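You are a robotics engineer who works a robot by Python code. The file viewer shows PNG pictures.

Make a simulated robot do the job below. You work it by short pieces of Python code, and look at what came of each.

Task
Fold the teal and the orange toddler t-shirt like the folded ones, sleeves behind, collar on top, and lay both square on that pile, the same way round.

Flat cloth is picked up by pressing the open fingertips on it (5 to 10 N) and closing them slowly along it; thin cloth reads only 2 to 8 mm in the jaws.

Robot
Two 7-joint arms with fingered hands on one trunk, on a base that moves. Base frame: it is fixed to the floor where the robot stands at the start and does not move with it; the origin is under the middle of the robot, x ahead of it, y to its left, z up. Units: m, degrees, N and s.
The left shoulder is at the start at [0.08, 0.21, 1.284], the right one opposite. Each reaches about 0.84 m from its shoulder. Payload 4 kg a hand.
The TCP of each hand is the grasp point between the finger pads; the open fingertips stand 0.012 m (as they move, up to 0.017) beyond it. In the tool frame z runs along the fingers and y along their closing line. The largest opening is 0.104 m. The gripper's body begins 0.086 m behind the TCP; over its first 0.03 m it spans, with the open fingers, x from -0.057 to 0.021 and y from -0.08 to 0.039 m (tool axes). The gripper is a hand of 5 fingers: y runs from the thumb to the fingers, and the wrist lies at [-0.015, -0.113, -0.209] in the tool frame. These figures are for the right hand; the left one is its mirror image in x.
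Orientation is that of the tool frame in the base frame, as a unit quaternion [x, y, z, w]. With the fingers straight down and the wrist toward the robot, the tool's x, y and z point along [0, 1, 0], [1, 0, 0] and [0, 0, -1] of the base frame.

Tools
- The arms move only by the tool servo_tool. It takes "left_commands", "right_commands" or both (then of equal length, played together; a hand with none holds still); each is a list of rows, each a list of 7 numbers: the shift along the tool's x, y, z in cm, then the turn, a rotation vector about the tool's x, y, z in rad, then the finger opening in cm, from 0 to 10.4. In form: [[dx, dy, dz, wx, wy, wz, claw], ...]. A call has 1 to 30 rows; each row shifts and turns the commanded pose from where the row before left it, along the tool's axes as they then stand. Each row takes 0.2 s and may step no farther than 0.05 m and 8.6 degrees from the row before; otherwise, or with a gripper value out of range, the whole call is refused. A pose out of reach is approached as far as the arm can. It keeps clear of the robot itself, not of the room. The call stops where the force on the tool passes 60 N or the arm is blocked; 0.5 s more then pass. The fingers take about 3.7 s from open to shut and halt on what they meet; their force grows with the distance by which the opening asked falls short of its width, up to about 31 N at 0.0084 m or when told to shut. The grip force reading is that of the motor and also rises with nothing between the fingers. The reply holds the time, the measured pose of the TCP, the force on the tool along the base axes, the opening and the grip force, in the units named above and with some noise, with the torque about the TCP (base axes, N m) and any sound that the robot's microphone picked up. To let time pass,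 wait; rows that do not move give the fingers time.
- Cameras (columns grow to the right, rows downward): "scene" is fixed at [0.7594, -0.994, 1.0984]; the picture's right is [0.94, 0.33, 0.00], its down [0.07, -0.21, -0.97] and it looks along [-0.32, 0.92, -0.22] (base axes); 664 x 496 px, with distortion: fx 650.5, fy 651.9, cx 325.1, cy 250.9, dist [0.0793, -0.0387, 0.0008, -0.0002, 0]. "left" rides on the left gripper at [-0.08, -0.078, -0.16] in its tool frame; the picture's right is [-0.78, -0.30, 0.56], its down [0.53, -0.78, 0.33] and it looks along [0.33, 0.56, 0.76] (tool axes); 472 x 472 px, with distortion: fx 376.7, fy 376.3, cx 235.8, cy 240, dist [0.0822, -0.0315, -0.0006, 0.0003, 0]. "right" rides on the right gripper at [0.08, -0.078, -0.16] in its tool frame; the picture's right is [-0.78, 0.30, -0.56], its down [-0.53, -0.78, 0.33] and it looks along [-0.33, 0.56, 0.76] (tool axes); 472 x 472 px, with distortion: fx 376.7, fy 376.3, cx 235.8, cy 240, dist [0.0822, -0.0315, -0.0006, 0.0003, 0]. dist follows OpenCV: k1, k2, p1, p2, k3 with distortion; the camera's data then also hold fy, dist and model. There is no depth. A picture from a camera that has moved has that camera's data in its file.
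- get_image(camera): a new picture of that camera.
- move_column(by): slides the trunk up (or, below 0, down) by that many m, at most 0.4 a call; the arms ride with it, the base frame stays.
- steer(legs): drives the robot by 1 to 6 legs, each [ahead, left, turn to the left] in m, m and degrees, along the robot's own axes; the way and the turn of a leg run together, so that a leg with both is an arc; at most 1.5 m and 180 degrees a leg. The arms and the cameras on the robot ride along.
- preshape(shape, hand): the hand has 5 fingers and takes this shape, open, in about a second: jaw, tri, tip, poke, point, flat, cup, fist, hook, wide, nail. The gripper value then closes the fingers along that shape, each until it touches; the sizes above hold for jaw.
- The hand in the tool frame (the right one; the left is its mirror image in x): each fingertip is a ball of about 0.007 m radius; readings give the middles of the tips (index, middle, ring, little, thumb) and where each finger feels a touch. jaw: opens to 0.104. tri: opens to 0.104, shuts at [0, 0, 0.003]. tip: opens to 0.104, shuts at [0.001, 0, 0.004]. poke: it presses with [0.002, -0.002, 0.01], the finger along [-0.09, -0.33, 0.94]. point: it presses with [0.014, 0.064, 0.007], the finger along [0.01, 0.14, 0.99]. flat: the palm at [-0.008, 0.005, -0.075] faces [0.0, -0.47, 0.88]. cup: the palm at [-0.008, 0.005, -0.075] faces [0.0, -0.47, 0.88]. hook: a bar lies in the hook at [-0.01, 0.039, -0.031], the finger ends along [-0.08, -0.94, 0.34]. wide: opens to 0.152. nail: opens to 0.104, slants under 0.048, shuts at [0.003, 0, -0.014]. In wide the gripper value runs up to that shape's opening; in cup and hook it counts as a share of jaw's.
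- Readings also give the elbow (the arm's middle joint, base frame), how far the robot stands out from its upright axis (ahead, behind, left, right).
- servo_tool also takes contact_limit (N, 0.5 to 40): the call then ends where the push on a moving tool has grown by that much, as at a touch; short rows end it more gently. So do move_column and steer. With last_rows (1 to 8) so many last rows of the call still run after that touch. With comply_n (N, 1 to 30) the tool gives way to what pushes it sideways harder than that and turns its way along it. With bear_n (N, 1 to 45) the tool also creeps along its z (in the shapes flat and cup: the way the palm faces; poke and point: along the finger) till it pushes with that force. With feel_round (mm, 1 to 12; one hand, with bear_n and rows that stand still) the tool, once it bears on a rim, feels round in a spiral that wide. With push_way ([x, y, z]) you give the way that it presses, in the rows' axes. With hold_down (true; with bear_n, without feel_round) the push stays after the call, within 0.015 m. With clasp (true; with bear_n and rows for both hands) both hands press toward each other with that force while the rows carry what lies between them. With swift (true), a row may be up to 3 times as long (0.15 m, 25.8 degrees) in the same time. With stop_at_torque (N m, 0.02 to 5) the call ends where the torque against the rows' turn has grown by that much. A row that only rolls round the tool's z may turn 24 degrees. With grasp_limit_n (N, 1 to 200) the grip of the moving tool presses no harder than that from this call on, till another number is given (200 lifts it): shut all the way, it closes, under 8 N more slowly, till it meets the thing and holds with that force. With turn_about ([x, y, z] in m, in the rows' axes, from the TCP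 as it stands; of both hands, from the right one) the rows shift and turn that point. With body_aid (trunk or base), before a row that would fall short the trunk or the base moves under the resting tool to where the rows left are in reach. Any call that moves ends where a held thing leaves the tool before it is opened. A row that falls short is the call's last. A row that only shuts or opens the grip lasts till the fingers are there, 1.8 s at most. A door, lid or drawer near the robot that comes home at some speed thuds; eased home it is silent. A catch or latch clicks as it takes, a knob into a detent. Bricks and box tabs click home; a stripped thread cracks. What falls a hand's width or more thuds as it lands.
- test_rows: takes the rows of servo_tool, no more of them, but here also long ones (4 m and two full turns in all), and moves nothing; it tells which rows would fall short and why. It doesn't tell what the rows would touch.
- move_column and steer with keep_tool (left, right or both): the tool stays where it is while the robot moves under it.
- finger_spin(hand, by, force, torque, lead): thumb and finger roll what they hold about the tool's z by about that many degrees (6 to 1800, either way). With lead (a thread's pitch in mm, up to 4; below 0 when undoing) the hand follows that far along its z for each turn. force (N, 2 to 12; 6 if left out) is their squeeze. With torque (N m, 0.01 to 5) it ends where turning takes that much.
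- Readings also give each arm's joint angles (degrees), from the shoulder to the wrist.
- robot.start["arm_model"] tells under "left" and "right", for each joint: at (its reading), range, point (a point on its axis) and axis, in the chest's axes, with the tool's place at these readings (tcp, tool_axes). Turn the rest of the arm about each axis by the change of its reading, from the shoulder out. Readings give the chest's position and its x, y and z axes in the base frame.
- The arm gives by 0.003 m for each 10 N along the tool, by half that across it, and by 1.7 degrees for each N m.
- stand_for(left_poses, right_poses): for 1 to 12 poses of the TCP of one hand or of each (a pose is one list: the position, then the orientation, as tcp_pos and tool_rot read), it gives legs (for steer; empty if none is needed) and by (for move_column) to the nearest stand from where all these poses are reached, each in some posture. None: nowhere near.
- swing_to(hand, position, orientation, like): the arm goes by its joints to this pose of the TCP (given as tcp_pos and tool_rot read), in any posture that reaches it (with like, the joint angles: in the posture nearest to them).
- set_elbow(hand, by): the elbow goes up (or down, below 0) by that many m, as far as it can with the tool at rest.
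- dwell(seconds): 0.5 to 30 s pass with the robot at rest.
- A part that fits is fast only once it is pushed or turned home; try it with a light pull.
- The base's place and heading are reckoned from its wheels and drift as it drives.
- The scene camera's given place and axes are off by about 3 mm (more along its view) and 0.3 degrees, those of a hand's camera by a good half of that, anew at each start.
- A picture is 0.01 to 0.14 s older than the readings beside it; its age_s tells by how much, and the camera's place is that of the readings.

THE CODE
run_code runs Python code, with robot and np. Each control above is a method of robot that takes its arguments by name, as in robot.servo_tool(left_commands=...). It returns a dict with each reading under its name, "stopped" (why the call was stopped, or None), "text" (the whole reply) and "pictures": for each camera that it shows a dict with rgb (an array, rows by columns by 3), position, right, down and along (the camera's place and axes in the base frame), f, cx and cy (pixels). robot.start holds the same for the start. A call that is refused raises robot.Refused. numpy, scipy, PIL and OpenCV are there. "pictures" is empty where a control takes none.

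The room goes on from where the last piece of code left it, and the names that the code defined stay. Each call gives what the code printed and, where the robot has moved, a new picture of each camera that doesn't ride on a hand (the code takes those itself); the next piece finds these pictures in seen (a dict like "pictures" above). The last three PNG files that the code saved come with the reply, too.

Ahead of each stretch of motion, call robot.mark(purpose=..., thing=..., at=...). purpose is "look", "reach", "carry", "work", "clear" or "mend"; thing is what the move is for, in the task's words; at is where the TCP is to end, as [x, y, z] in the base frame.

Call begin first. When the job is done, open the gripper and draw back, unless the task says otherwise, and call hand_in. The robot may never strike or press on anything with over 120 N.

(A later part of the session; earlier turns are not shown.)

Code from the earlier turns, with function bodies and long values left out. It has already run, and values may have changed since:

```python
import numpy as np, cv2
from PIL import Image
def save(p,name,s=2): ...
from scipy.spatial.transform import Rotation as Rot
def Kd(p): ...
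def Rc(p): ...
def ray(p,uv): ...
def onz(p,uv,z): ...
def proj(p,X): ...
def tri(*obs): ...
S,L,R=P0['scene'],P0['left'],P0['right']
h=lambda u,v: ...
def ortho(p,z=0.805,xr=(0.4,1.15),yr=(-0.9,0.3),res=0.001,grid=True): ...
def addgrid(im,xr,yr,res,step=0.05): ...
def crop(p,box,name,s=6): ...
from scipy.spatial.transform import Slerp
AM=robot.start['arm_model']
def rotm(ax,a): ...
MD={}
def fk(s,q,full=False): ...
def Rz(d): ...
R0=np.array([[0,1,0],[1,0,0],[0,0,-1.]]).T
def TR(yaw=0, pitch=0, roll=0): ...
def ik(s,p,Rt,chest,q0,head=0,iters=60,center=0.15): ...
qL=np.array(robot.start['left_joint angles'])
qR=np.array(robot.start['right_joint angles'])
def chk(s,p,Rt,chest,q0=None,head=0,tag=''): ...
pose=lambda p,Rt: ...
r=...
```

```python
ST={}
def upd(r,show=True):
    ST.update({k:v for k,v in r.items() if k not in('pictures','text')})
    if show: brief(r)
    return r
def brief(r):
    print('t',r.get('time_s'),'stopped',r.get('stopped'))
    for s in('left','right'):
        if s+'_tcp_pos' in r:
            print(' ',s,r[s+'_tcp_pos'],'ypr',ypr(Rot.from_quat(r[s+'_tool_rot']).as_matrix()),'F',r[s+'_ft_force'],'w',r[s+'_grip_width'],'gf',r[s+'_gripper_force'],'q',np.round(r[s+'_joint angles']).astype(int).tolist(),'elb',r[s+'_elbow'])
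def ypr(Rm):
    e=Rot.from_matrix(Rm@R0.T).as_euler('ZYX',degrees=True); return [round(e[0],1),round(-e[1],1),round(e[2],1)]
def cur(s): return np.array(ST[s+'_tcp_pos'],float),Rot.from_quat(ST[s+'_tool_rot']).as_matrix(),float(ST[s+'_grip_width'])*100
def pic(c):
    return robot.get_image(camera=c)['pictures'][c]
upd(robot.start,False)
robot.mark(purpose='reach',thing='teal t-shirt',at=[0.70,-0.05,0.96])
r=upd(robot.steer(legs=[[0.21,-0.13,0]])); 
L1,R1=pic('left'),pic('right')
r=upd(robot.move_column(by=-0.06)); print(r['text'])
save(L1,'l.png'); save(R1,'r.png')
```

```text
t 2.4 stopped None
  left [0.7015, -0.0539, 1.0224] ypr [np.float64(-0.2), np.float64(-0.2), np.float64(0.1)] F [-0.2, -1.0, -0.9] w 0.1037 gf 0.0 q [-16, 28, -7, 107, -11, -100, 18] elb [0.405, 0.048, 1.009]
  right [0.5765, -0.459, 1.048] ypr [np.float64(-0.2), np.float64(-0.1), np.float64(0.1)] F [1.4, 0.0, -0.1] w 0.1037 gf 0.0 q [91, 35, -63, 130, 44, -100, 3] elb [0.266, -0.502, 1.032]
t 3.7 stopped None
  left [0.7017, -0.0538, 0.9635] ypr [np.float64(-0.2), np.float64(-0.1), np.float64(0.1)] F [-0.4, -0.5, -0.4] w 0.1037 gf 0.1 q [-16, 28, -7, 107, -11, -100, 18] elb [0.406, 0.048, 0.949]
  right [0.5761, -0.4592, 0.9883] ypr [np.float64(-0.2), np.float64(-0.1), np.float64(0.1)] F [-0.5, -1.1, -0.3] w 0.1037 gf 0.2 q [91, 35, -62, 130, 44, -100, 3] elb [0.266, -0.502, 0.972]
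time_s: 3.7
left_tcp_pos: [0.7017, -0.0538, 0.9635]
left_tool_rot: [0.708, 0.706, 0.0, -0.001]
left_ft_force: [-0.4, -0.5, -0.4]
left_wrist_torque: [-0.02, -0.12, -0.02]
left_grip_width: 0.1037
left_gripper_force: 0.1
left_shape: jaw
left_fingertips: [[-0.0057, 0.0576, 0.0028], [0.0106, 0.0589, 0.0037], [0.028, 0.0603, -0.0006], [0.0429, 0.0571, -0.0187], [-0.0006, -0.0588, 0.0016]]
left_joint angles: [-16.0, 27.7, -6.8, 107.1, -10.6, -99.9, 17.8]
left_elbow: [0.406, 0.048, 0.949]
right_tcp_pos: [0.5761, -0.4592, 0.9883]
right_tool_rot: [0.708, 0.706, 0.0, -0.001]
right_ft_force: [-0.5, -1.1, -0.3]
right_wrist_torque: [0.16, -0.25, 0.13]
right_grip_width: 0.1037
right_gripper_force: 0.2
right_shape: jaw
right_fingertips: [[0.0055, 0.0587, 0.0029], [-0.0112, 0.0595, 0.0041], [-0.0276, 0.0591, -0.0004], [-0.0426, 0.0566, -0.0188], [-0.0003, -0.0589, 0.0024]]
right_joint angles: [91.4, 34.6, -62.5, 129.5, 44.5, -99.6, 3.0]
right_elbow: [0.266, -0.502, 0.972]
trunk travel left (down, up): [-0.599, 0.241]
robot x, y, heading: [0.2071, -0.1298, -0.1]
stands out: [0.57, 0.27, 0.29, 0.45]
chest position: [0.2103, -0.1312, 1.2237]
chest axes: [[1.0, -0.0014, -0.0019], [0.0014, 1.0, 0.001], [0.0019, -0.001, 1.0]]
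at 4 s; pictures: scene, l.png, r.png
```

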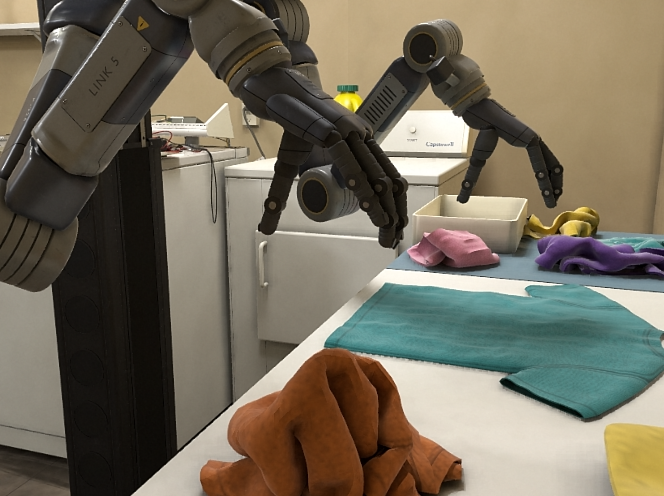

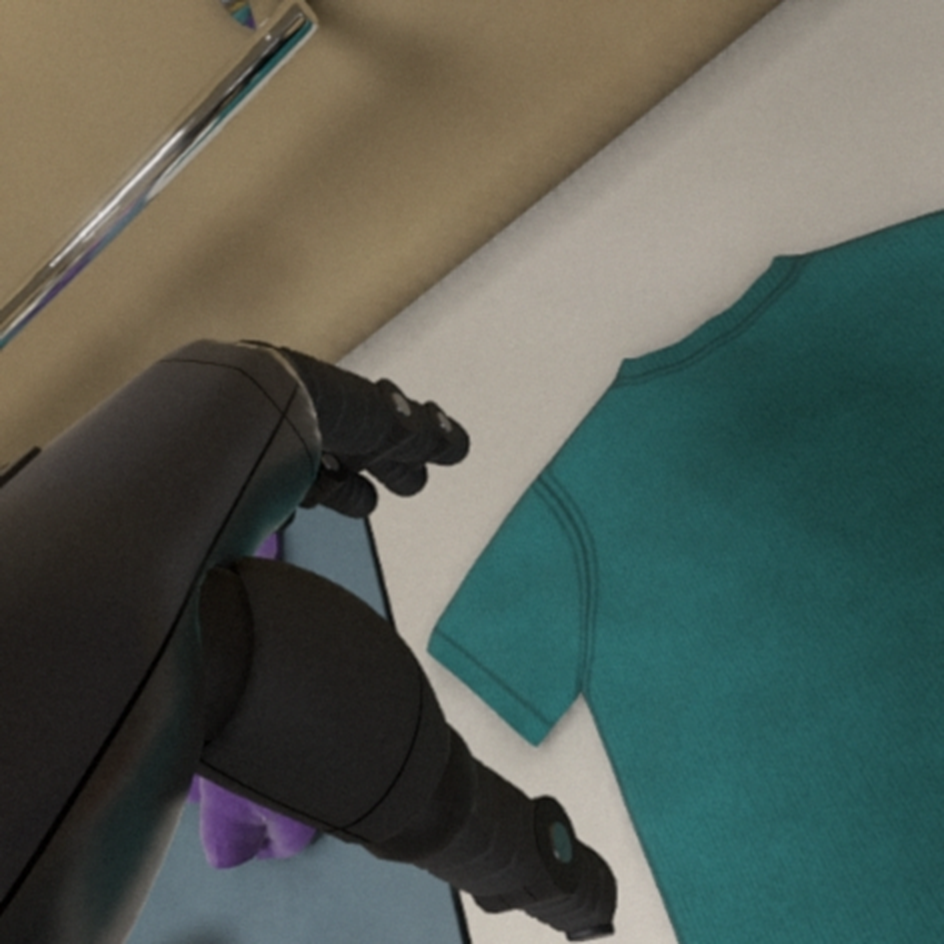

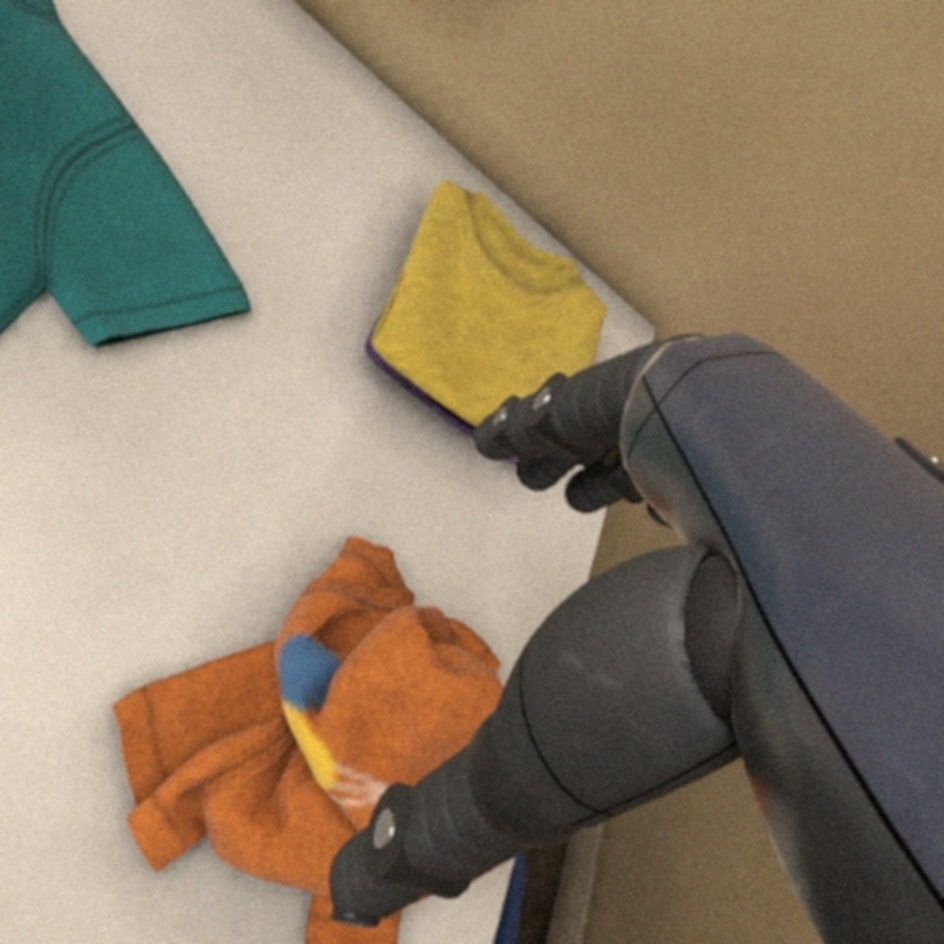

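```python
def ypr(Rm):
    e=Rot.from_matrix(Rm@R0.T).as_euler('ZYX',degrees=True); return [float(round(e[0],1)),float(round(-e[1],1)),float(round(e[2],1))]
def plane(p,a,b):
    o,v=ray(p,a); _,w=ray(p,b); n=np.cross(v,w); return o,n/np.linalg.norm(n)
o1,n1=plane(L,h(120,0),h(0,140)); o2,n2=plane(L1,h(300,15),h(0,328))
d=np.cross(n1,n2); d/=np.linalg.norm(d); print('dir',d)
print(np.linalg.solve(np.array([n1,n2,[0,1,0]]),[n1@o1,n2@o2,0.1]))
o,v=ray(L1,h(305,10)); print([ (o+v*(x-o[0])/v[0]).round(3) for x in (0.95,1.0,1.05)])
for nm,a,b in [('nl',(586,266),(372,338)),('fl',(619,151),(443,182)),('fr',(737,255),(605,308)),('collar r',(711,213),(574,261)),('tabFR',(765,275),(655,328)),('slR out',(500,244),(249,310))]:
    print(nm,tri((R,h(*a)),(R1,h(*b))))
Image.fromarray(ortho(R1,0.805,(0.4,1.1),(-0.8,-0.1),0.0007)).save('a.png')
Image.fromarray(ortho(L1,0.805,(0.55,1.1),(-0.35,0.2),0.0007)).save('b.png')
Image.fromarray(ortho(R1,0.835,(0.75,1.1),(-0.7,-0.35),0.0004)).save('c.png')
```

```text
dir [-0.03561209  0.99918795  0.01884746]
[1.02339644 0.1        1.02138312]
[array([ 0.95 , -0.081,  1.05 ]), array([ 1.   , -0.073,  1.03 ]), array([ 1.05 , -0.065,  1.01 ])]
nl (array([ 0.82481573, -0.4422881 ,  0.82840171]), [0.0001, 0.0001])
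fl (array([ 0.98688491, -0.43309571,  0.83262748]), [0.0, 0.0])
fr (array([ 0.9930379 , -0.59872916,  0.83632757]), [0.0006, 0.0006])
collar r (array([ 1.01680927, -0.55614333,  0.83537423]), [0.0016, 0.0016])
tabFR (array([ 1.05847759, -0.67388449,  0.80654297]), [0.0004, 0.0004])
slR out (array([ 0.80480257, -0.37178416,  0.80395969]), [0.0001, 0.0001])
at 4 s; pictures: a.png, b.png, c.png
```

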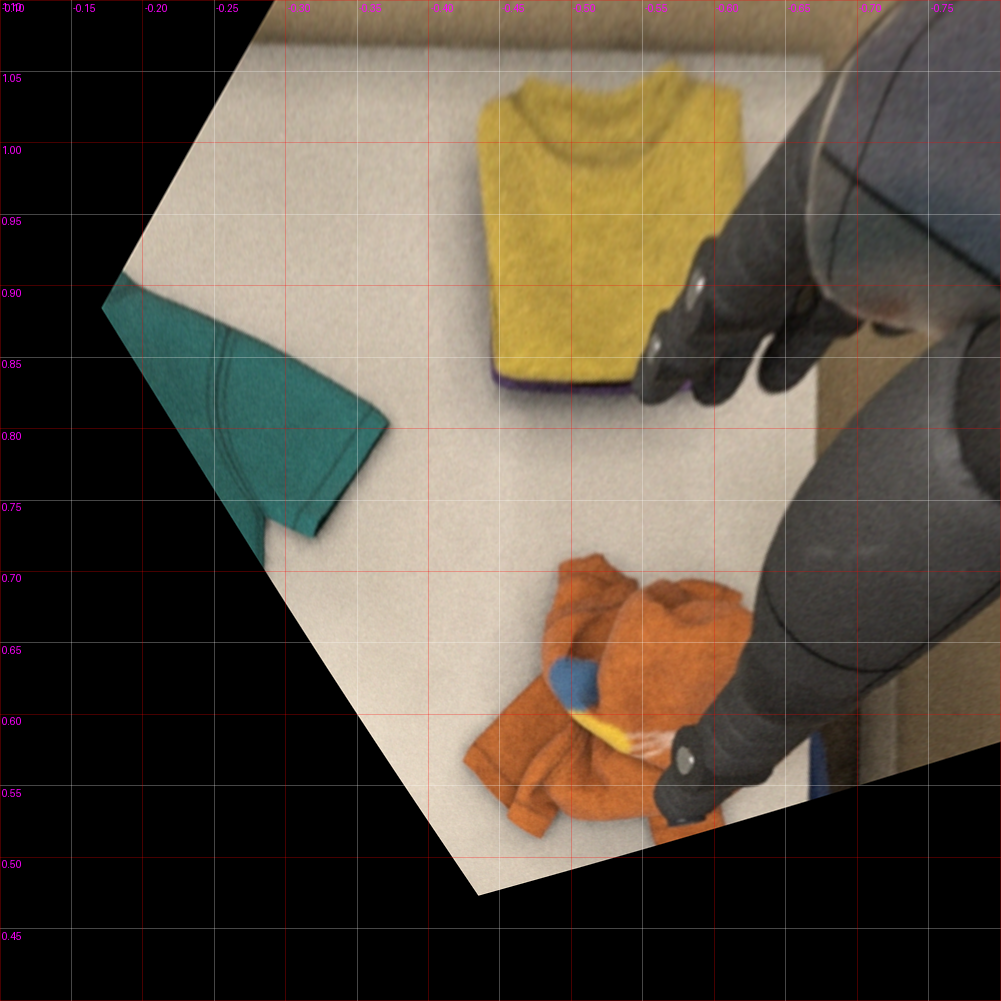

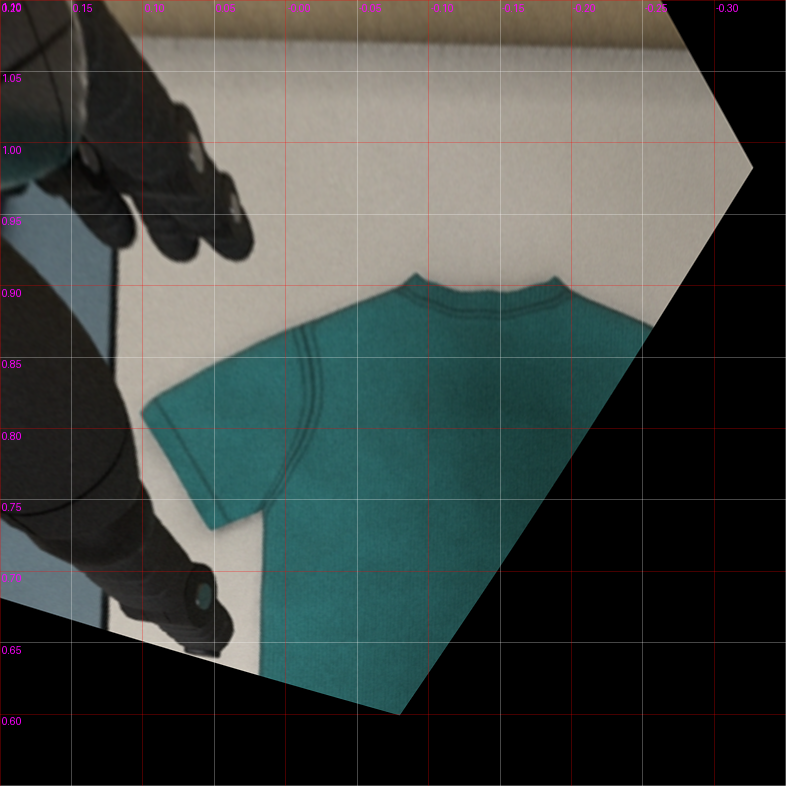

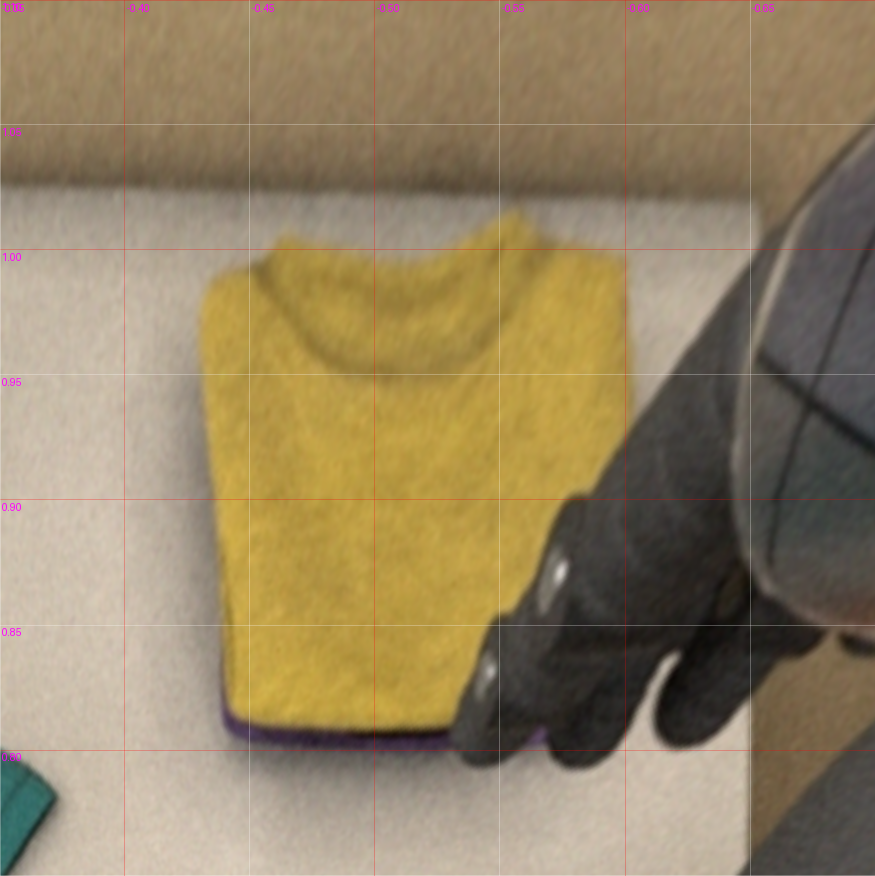

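```python
from scipy.interpolate import PchipInterpolator, CubicSpline
from scipy.spatial.transform import RotationSpline
def K(p,yaw=0,pitch=0,roll=0,g=None): return (np.array(p,float),TR(yaw,pitch,roll),g)
def build(paths,v=0.04,w=7.5,gv=0.56,n=None,ease=True,start=None,smooth='pchip'):
    # paths: {hand:[(p,R,g),...]} with equal key counts; returns {hand:[(p,R,g) per row]}
    full={}
    for s,ks in paths.items():
        c=start[s] if start and s in start else cur(s); c=(c[0],c[1],GC.get(s,c[2])) if not(start and s in start) else c
        out=[c]
        for p,Rm,g in ks: out.append((np.array(p,float),Rm,out[-1][2] if g is None else g))
        full[s]=out
    m=len(next(iter(full.values()))); dur=[]
    for i in range(1,m):
        dur.append(max(max(np.linalg.norm(f[i][0]-f[i-1][0])/v,np.degrees(Rot.from_matrix(f[i][1]@f[i-1][1].T).magnitude())/w,abs(f[i][2]-f[i-1][2])/gv,0.3) for f in full.values()))
    T=np.r_[0,np.cumsum(dur)]; N=n or int(np.ceil(T[-1]+(1.5 if ease else 0)))
    while True:
        u=np.arange(1,N+1)
        if ease and N>=4:
            sp=np.ones(N); sp[0]=sp[-1]=0.4; sp[1]=sp[-2]=0.85; t=np.cumsum(sp)/sp.sum()*T[-1]
        else: t=u/N*T[-1]
        t=np.minimum(t,T[-1]); res={}; ok=True
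        for s,f in full.items():
            P=np.array([k[0] for k in f])
            P=(PchipInterpolator(T,P) if smooth=='pchip' else CubicSpline(T,P,bc_type='natural'))(t) if smooth else np.stack([np.interp(t,T,P[:,j]) for j in range(3)],1)
            Rs=Slerp(T,Rot.from_matrix([k[1] for k in f]))(t).as_matrix(); G=np.interp(t,T,[k[2] for k in f])
            res[s]=(f[0],list(zip(P,Rs,G)))
            pp,rp=f[0][0],f[0][1]
            for p,Rm,g in res[s][1]:
                if np.linalg.norm(p-pp)>0.0495 or np.degrees(Rot.from_matrix(Rm@rp.T).magnitude())>8.5: ok=False
                pp,rp=p,Rm
        if ok: return res
        N+=1
def torows(c,seq):
    pp,rp=c[0],c[1]; rows=[]
    for p,Rm,g in seq:
        rows.append([float(x) for x in np.r_[rp.T@(p-pp)*100,Rot.from_matrix(rp.T@Rm).as_rotvec(),np.clip(g,0,10.4)]]); pp,rp=p,Rm
    return rows
GC={'left':10.4,'right':10.4}
def rowsof(res): return {s+'_commands':torows(*res[s]) for s in res}
def test(paths,**kw):
    rw=rowsof(build(paths,**kw)); n=len(next(iter(rw.values())))
    if n>30:
        rw=rowsof({s:(c,[seq[i] for i in np.linspace(0,n-1,30).round().astype(int)]) for s,(c,seq) in build(paths,**kw).items()})
    r=robot.test_rows(**rw); print(n,'rows:',r['text']); return r
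def go(paths,hold=0,opts={},show=True,**kw):
    res=build(paths,**kw); rw=rowsof(res)
    for k in rw: rw[k]+= [[0,0,0,0,0,0,rw[k][-1][6]]]*hold
    n=len(next(iter(rw.values()))); parts=int(np.ceil(n/30)); cuts=np.linspace(0,n,parts+1).round().astype(int)
    for a,b in zip(cuts[:-1],cuts[1:]):
        r=robot.servo_tool(**{k:v[a:b] for k,v in rw.items()},**opts); upd(r,False)
        for s in res: GC[s]=rw[s+'_commands'][b-1][6]
        if r['stopped']: break
    if show:
        brief(r)
        for s in res: print('   err',s,(cur(s)[0]-res[s][1][-1][0]).round(4))
        extra=[l for l in r['text'].split('\n') if not l.startswith(('left_','right_','time_s','trunk t','robot x','stands','chest'))]
        if extra: print('\n'.join(extra))
    return r
def tips(s):
    p,Rm,_=cur(s); return (np.array(ST[s+'_fingertips'])@Rm.T+p).round(4)
A={'left':[K((0.77,0.05,0.91),-55,0,8,6),K((0.796,0.076,0.835),-80,0,10,3.6)],
   'right':[K((0.53,-0.12,0.93),60,0,0,6),K((0.532,0.007,0.835),89,0,0,3.3)]}
test(A);
```

```text
16 rows: every row is in reach
left fingertips at the last pose, as now bent (base frame): [[0.799, 0.019, 0.83], [0.816, 0.021, 0.832], [0.832, 0.023, 0.839], [0.843, 0.028, 0.86], [0.785, 0.135, 0.832]]
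right fingertips at the last pose, as now bent (base frame): [[0.526, 0.067, 0.833], [0.543, 0.067, 0.832], [0.56, 0.067, 0.836], [0.575, 0.065, 0.855], [0.53, -0.051, 0.834]]
at 4 s; pictures: scene
```

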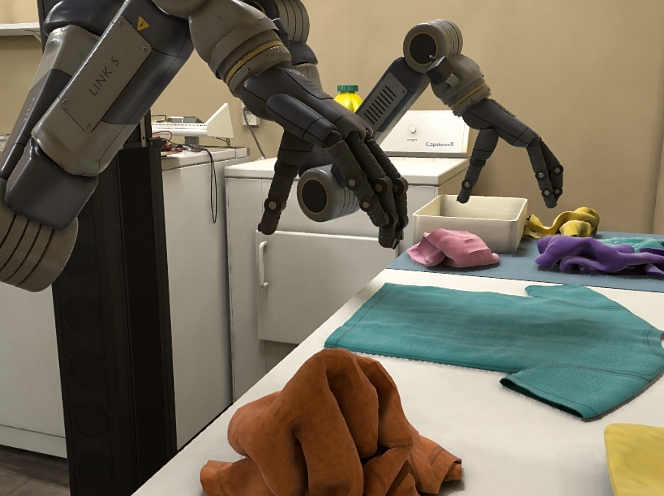

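```python
robot.mark(purpose='reach',thing='teal t-shirt: left sleeve and hem corner',at=[0.796,0.076,0.815])
r=go(A)
print(ST['left_fingertips'],ST['right_fingertips']); print(tips('left'),tips('right'))
L2,R2=pic('left'),pic('right'); save(L2,'l.png'); save(R2,'r.png')
```

```text
t 8.2 stopped None
  left [0.7945, 0.0775, 0.8344] ypr [-79.8, 0.1, 9.9] F [1.8, -1.7, 0.4] w 0.035 gf 0.3 q [14, 41, -3, 58, 39, -89, -92] elb [0.462, 0.126, 0.983]
  right [0.5308, 0.008, 0.8358] ypr [89.1, 0.2, 0.2] F [-0.1, -0.9, -0.6] w 0.035 gf 0.0 q [10, 38, -78, 92, 49, -64, -19] elb [0.461, -0.39, 0.983]
   err left [-0.0015  0.0015 -0.0006]
   err right [-0.0012  0.001   0.0008]
left joints allow a turn about the tool's z of: [70.0, -130.0]
right joints allow a turn about the tool's z of: [100.0, -120.0]
[[-0.0061, 0.0251, 0.0042], [0.0106, 0.0252, 0.0043], [0.0273, 0.026, -0.0006], [0.0424, 0.0286, -0.0122], [-0.0004, -0.0255, 0.0027]] [[0.0059, 0.0238, 0.0039], [-0.0109, 0.0237, 0.0048], [-0.0273, 0.0239, -0.0002], [-0.0422, 0.0263, -0.0119], [0.0, -0.0244, 0.0032]]
[[0.7938 0.0519 0.8292]
 [0.81   0.0547 0.832 ]
 [0.8255 0.0567 0.8397]
 [0.8386 0.0564 0.8538]
 [0.79   0.1026 0.8316]] [[ 0.5253  0.0319  0.832 ]
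 [ 0.5421  0.0315  0.8311]
 [ 0.5585  0.0315  0.836 ]
 [ 0.5735  0.0336  0.8476]
 [ 0.5304 -0.0164  0.8325]]
at 8 s; pictures: scene, l.png, r.png
```

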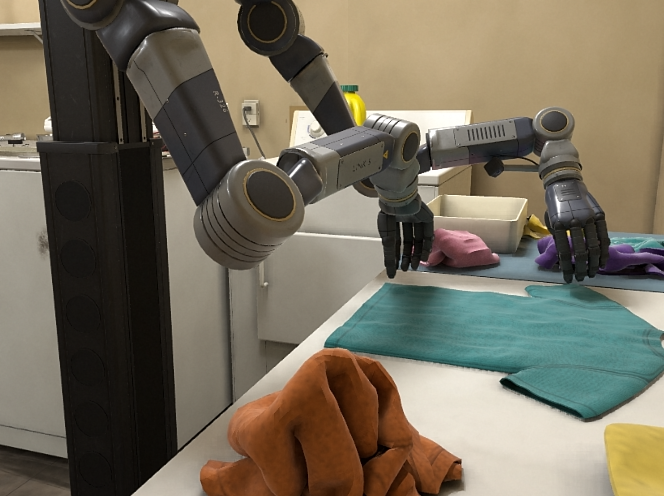

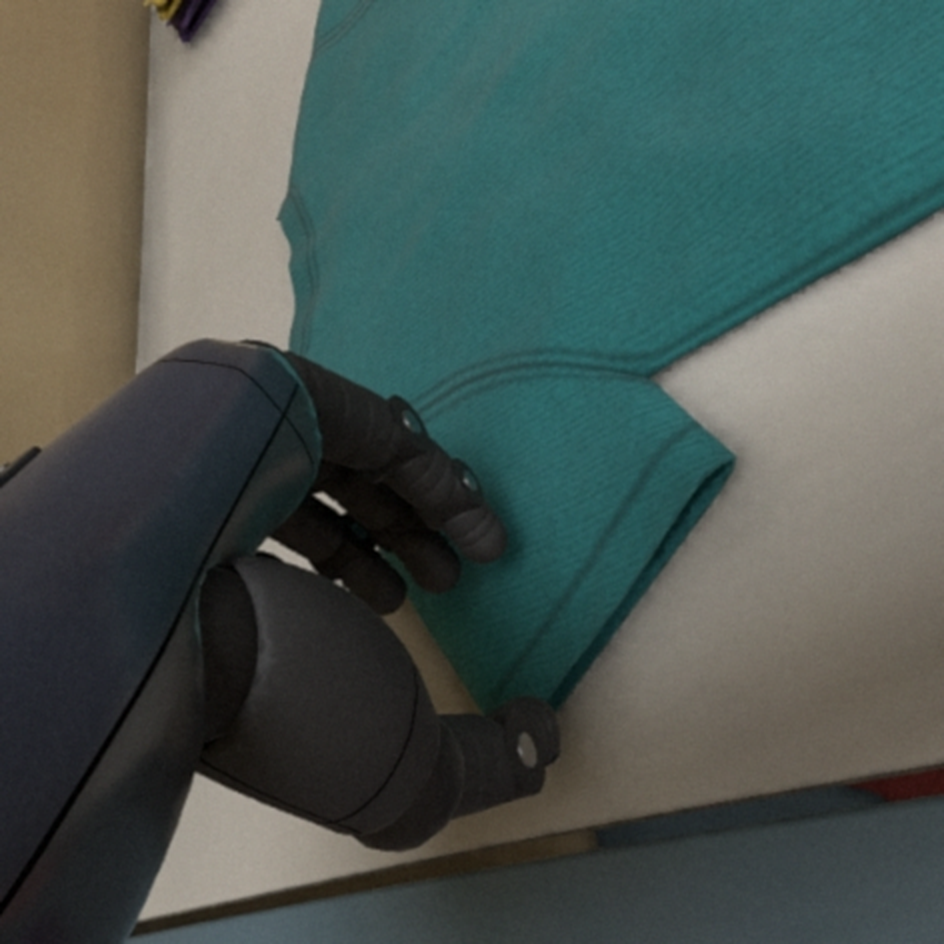

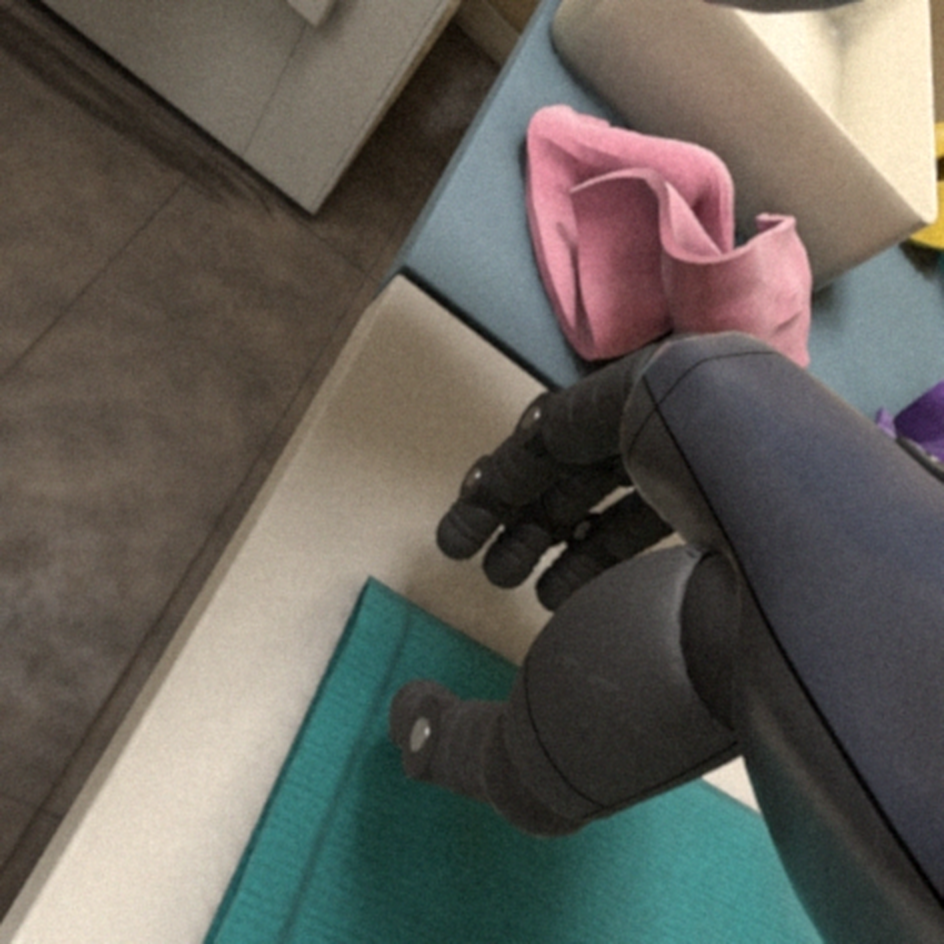

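```python
r=go({'left':[K((0.797,0.076,0.819),-80,4,10)],'right':[K((0.531,0.007,0.819),89,-1,0)]},v=0.01,show=False)
z=lambda s,n:[[0,0,0,0,0,0,GC[s]]]*n
r=upd(robot.servo_tool(left_commands=z('left',5),right_commands=z('right',5),bear_n=7)); print(r['text'][-900:])
print(tips('left'),tips('right'))
```

```text
t 10.8 stopped None
  left [0.7981, 0.075, 0.8144] ypr [-80.1, 3.6, 10.4] F [-0.7, 1.0, 7.7] w 0.0357 gf 0.0 q [15, 40, -2, 52, 42, -86, -97] elb [0.4619, 0.126, 0.982]
  right [0.5308, 0.007, 0.8127] ypr [89.0, -1.1, -0.2] F [1.3, -0.4, 8.8] w 0.0333 gf 0.1 q [9, 36, -79, 89, 47, -62, -21] elb [0.456, -0.387, 0.979]
982]
right_tcp_pos: [0.5308, 0.007, 0.8127]
right_tool_rot: [0.009, 1.0, -0.01, 0.002]
right_ft_force: [1.3, -0.4, 8.8]
right_mean force: [0.93, -0.56, 4.58]
right_wrist_torque: [-0.39, 0.42, 0.18]
right_grip_width: 0.0333
right_gripper_force: 0.1
right_shape: jaw
right_fingertips: [[0.0059, 0.0238, 0.0039], [-0.0109, 0.0237, 0.0048], [-0.0273, 0.0239, -0.0002], [-0.0422, 0.0263, -0.0119], [0.0, -0.0244, 0.0032]]
right_joint angles: [9.1, 36.1, -78.6, 88.7, 47.3, -61.6, -20.6]
right_elbow: [0.456, -0.387, 0.979]
left joints allow a turn about the tool's z of: [60.0, -170.0]
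right joints allow a turn about the tool's z of: [100.0, -120.0]
trunk travel left (down, up): [-0.599, 0.241]
robot x, y, heading: [0.2071, -0.1298, -0.1]
stands out: [0.64, 0.27, 0.38, 0.32]
chest position: [0.2094, -0.1297, 1.2236]
chest axes: [[1.0, -0.0013, -0.0011], [0.0013, 1.0, -0.0002], [0.0011, 0.0002, 1.0]]
[[0.7973 0.0491 0.8107]
 [0.8135 0.052  0.8137]
 [0.8289 0.0544 0.8215]
 [0.8417 0.0549 0.8358]
 [0.7938 0.0999 0.8101]] [[ 0.5253  0.0308  0.8083]
 [ 0.5421  0.0304  0.8075]
 [ 0.5585  0.0304  0.8125]
 [ 0.5734  0.0328  0.8242]
 [ 0.5304 -0.0175  0.81  ]]
at 11 s; pictures: scene
```

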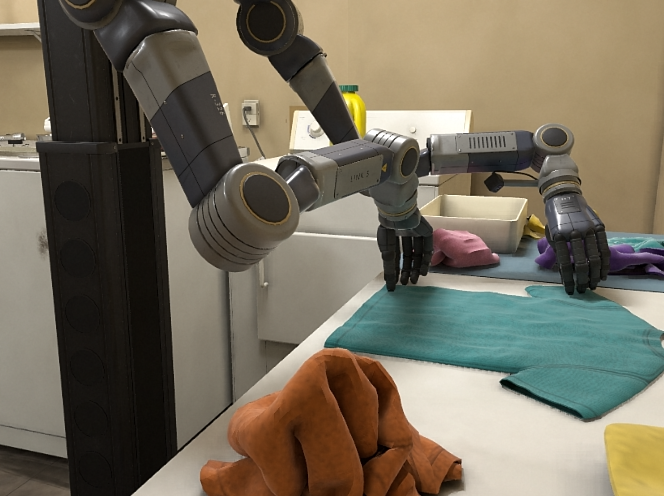

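```python
def pinch(spec,bear=7,step=0.45,hold=4,**kw):
    # spec: {hand: share} share=+1: fingers stay put, -1: thumb stays put, 0: both move
    n=int(np.ceil(max((GC[s]-1.3)/step for s in spec))); rw={}
    for s,sh in spec.items():
        p,Rm,_=cur(s); yh=Rm[:,1].copy(); yh[2]=0; yh/=np.linalg.norm(yh); d=Rm.T@yh
        gs=list(np.linspace(GC[s],1.3,n+1)[1:])+[0,0]; dg=[(GC[s]-1.3)/n]*n+[0.4,0.4]
        rw[s+'_commands']=[[float(x) for x in np.r_[d*sh*e/2,0,0,0,g]] for g,e in zip(gs,dg)]+[[0,0,0,0,0,0,0]]*hold
    r=upd(robot.servo_tool(**rw,bear_n=bear,**kw))
    for s in spec: GC[s]=0
    print([l for l in r['text'].split('\n') if 'touch' in l or 'feel' in l])
    return r
def hands(tag=''):
    a,b=pic('left'),pic('right'); im=np.hstack([a['rgb'],b['rgb']]).astype(np.uint8)
    Image.fromarray(im).resize((1652,826),Image.LANCZOS).save('hands%s.png'%tag); return a,b
robot.mark(purpose='work',thing='teal t-shirt: pinch left sleeve and hem corner',at=[0.80,0.06,0.814])
r=pinch({'left':1,'right':-1}); print(tips('left'),tips('right'))
L3,R3=hands()
```

```text
t 13.7 stopped None
  left [0.8026, 0.0594, 0.8131] ypr [-80.1, 4.1, 10.5] F [2.4, -2.4, 7.1] w 0.0014 gf 30.9 q [13, 41, -2, 51, 43, -84, -96] elb [0.464, 0.121, 0.983]
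  right [0.5299, -0.0069, 0.8117] ypr [89.1, -0.7, -0.2] F [0.6, 0.1, 8.3] w 0.0045 gf 30.9 q [14, 34, -80, 91, 47, -62, -23] elb [0.445, -0.399, 0.974]
['right_touch: [-, [-0.008, 0.0112, 0.0115], -, -, -]']
[[0.7989 0.0506 0.809 ]
 [0.8132 0.057  0.8136]
 [0.8298 0.0613 0.8182]
 [0.8419 0.0628 0.833 ]
 [0.8025 0.0557 0.8156]] [[ 5.231e-01  1.000e-04  8.091e-01]
 [ 5.424e-01  6.000e-03  8.077e-01]
 [ 5.577e-01 -2.000e-03  8.107e-01]
 [ 5.726e-01  1.100e-03  8.238e-01]
 [ 5.311e-01 -2.700e-03  8.155e-01]]
at 14 s; pictures: scene, hands.png
```

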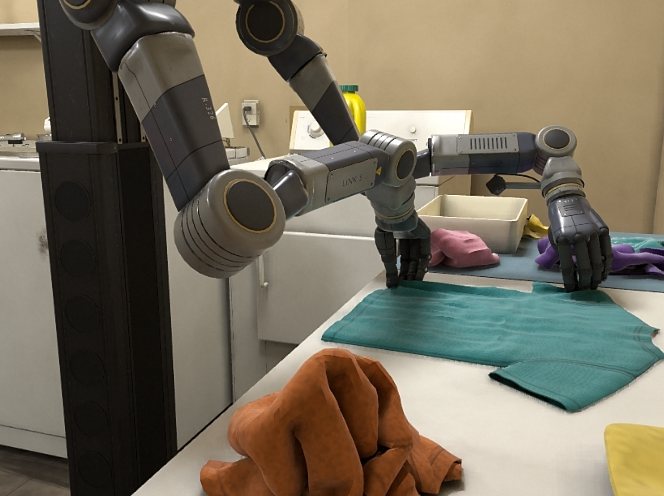

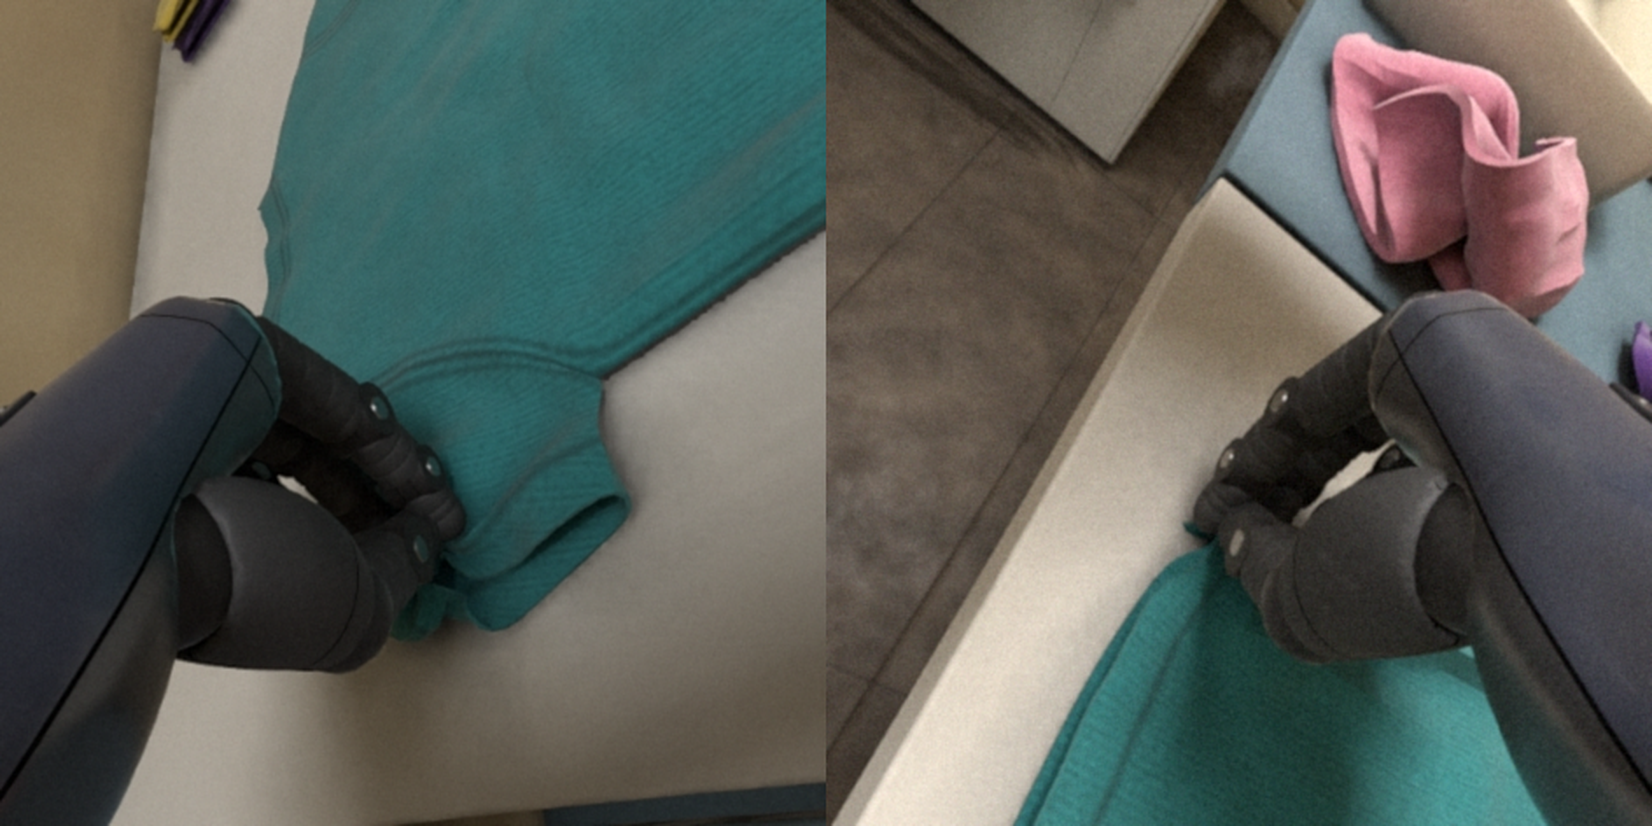

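```python
S3=pic('scene')
Image.fromarray(ortho(S3,0.806,(0.45,1.0),(-0.45,0.2),0.0007)).save('a.png')
Image.fromarray(ortho(L3,0.806,(0.45,1.0),(-0.45,0.2),0.0007)).save('b.png')
crop(S3,(300,230,664,430),'c.png',4)
```

```text
at 14 s; pictures: a.png, b.png, c.png
```

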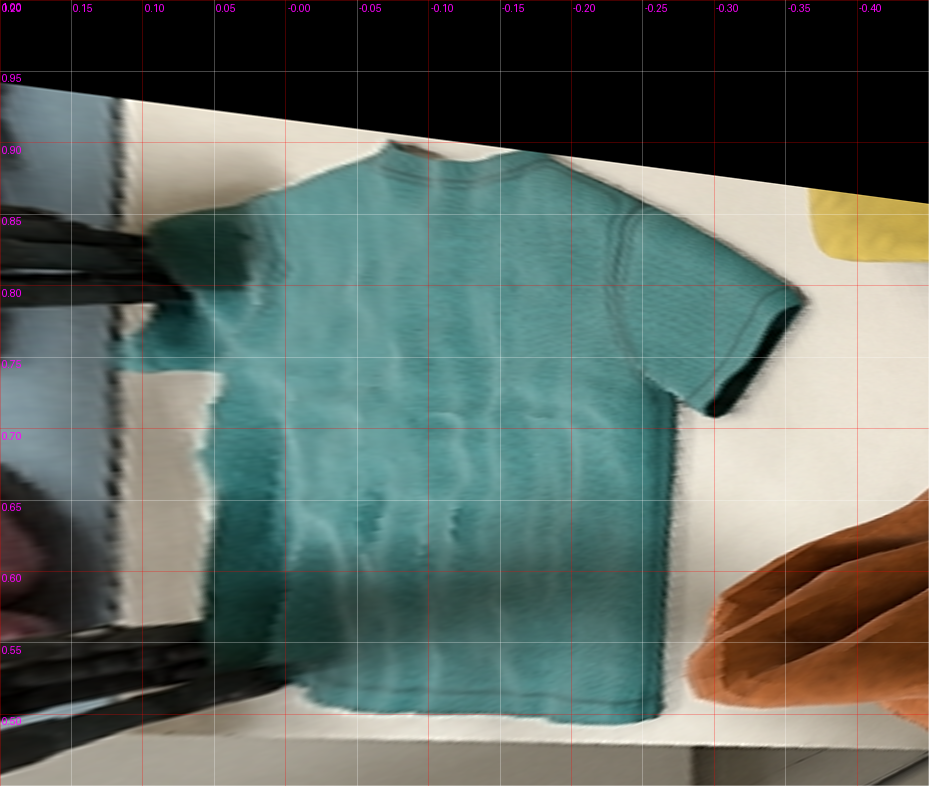

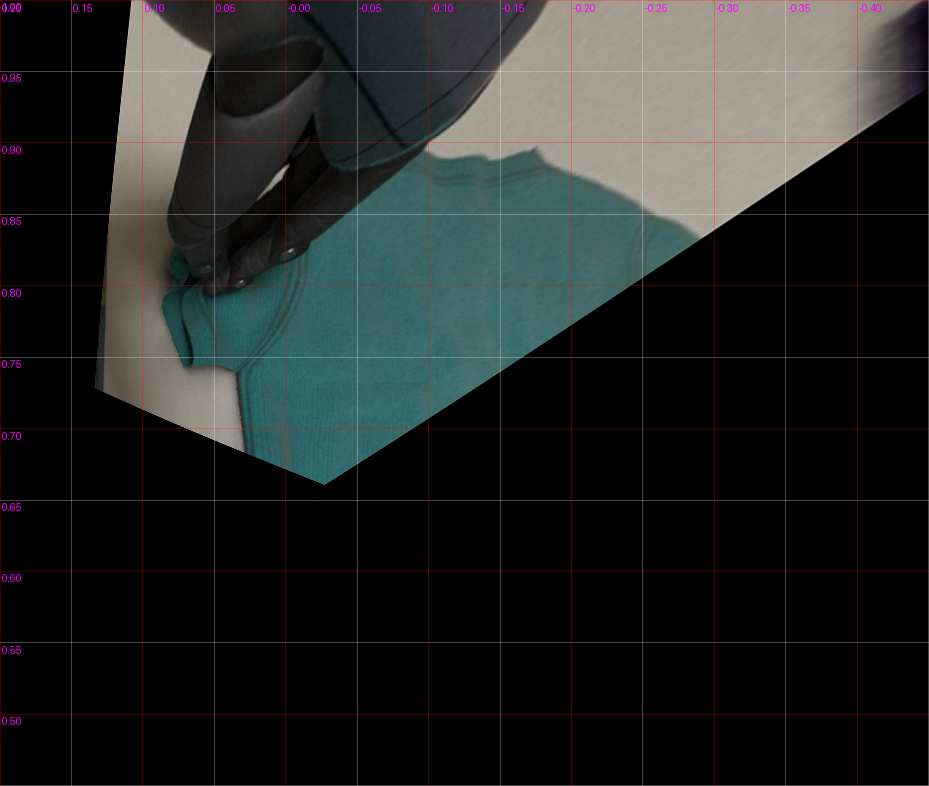

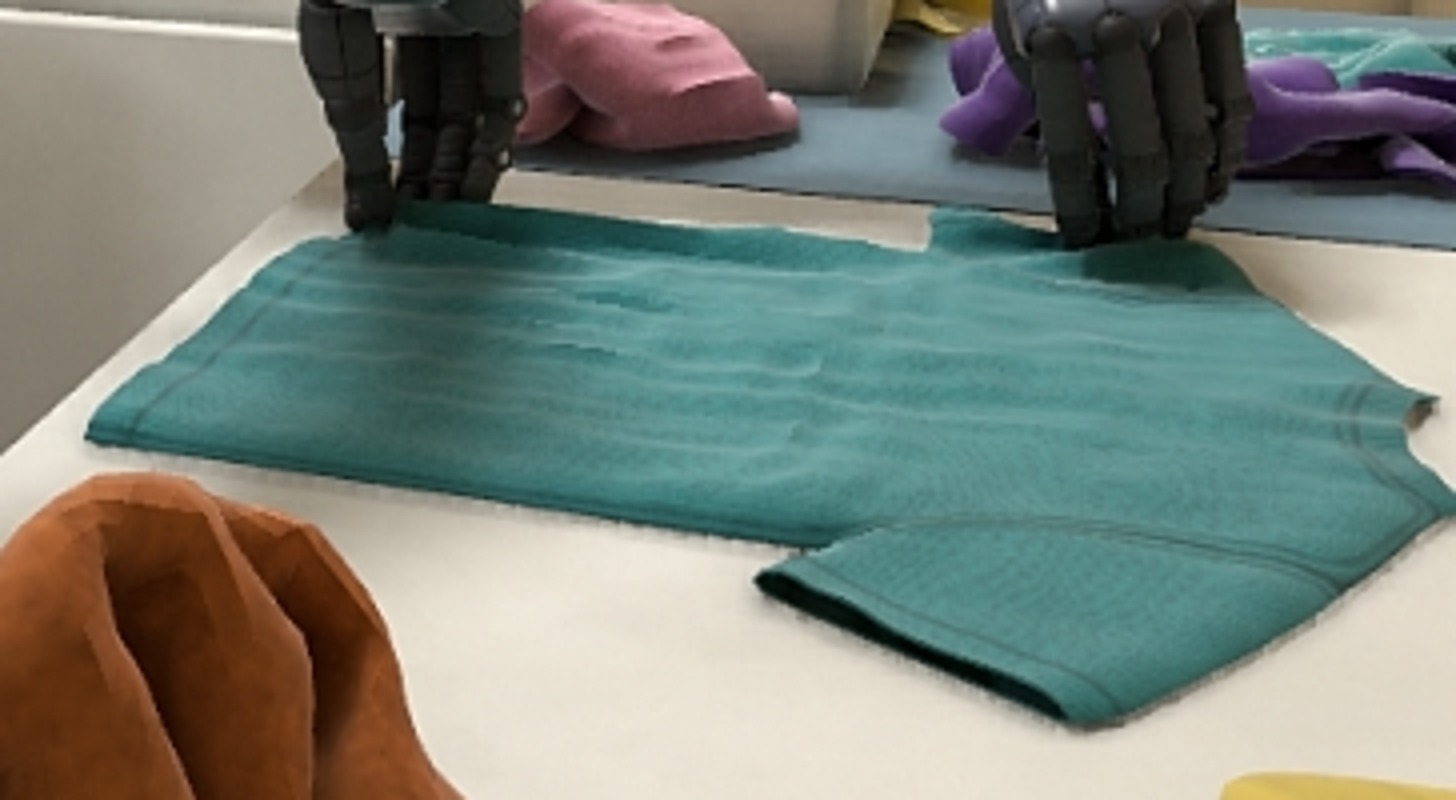

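```python
robot.mark(purpose='work',thing='teal t-shirt: fold the left side in',at=[0.80,-0.125,0.83])
F={'left':[K((0.802,0.040,0.862),-83,-3,10),K((0.800,-0.03,0.905),-88,-14,10)],
   'right':[K((0.530,-0.011,0.832),89,4,0),K((0.530,-0.028,0.848),89,14,0)]}
r=go(F,v=0.015)
L4,R4=hands(); S4=pic('scene'); crop(S4,(300,200,664,430),'c.png',4)
```

```text
t 16.9 stopped None
  left [0.7998, -0.0299, 0.8996] ypr [-87.9, -14.0, 9.4] F [0.0, -1.2, -0.3] w 0.0002 gf 14.0 q [0, 50, -12, 60, 31, -95, -77] elb [0.504, 0.085, 1.014]
  right [0.5308, -0.0285, 0.8441] ypr [89.0, 13.4, 0.0] F [-0.7, 0.1, 1.2] w 0.0039 gf 31.4 q [36, 25, -86, 100, 56, -59, -40] elb [0.379, -0.431, 0.952]
   err left [-0.0002  0.0001 -0.0054]
   err right [ 0.0008 -0.0005 -0.0039]
left joints allow a turn about the tool's z of: [60.0, -200.0]
right joints allow a turn about the tool's z of: [140.0, -110.0]
at 17 s; pictures: scene, hands.png, c.png
```

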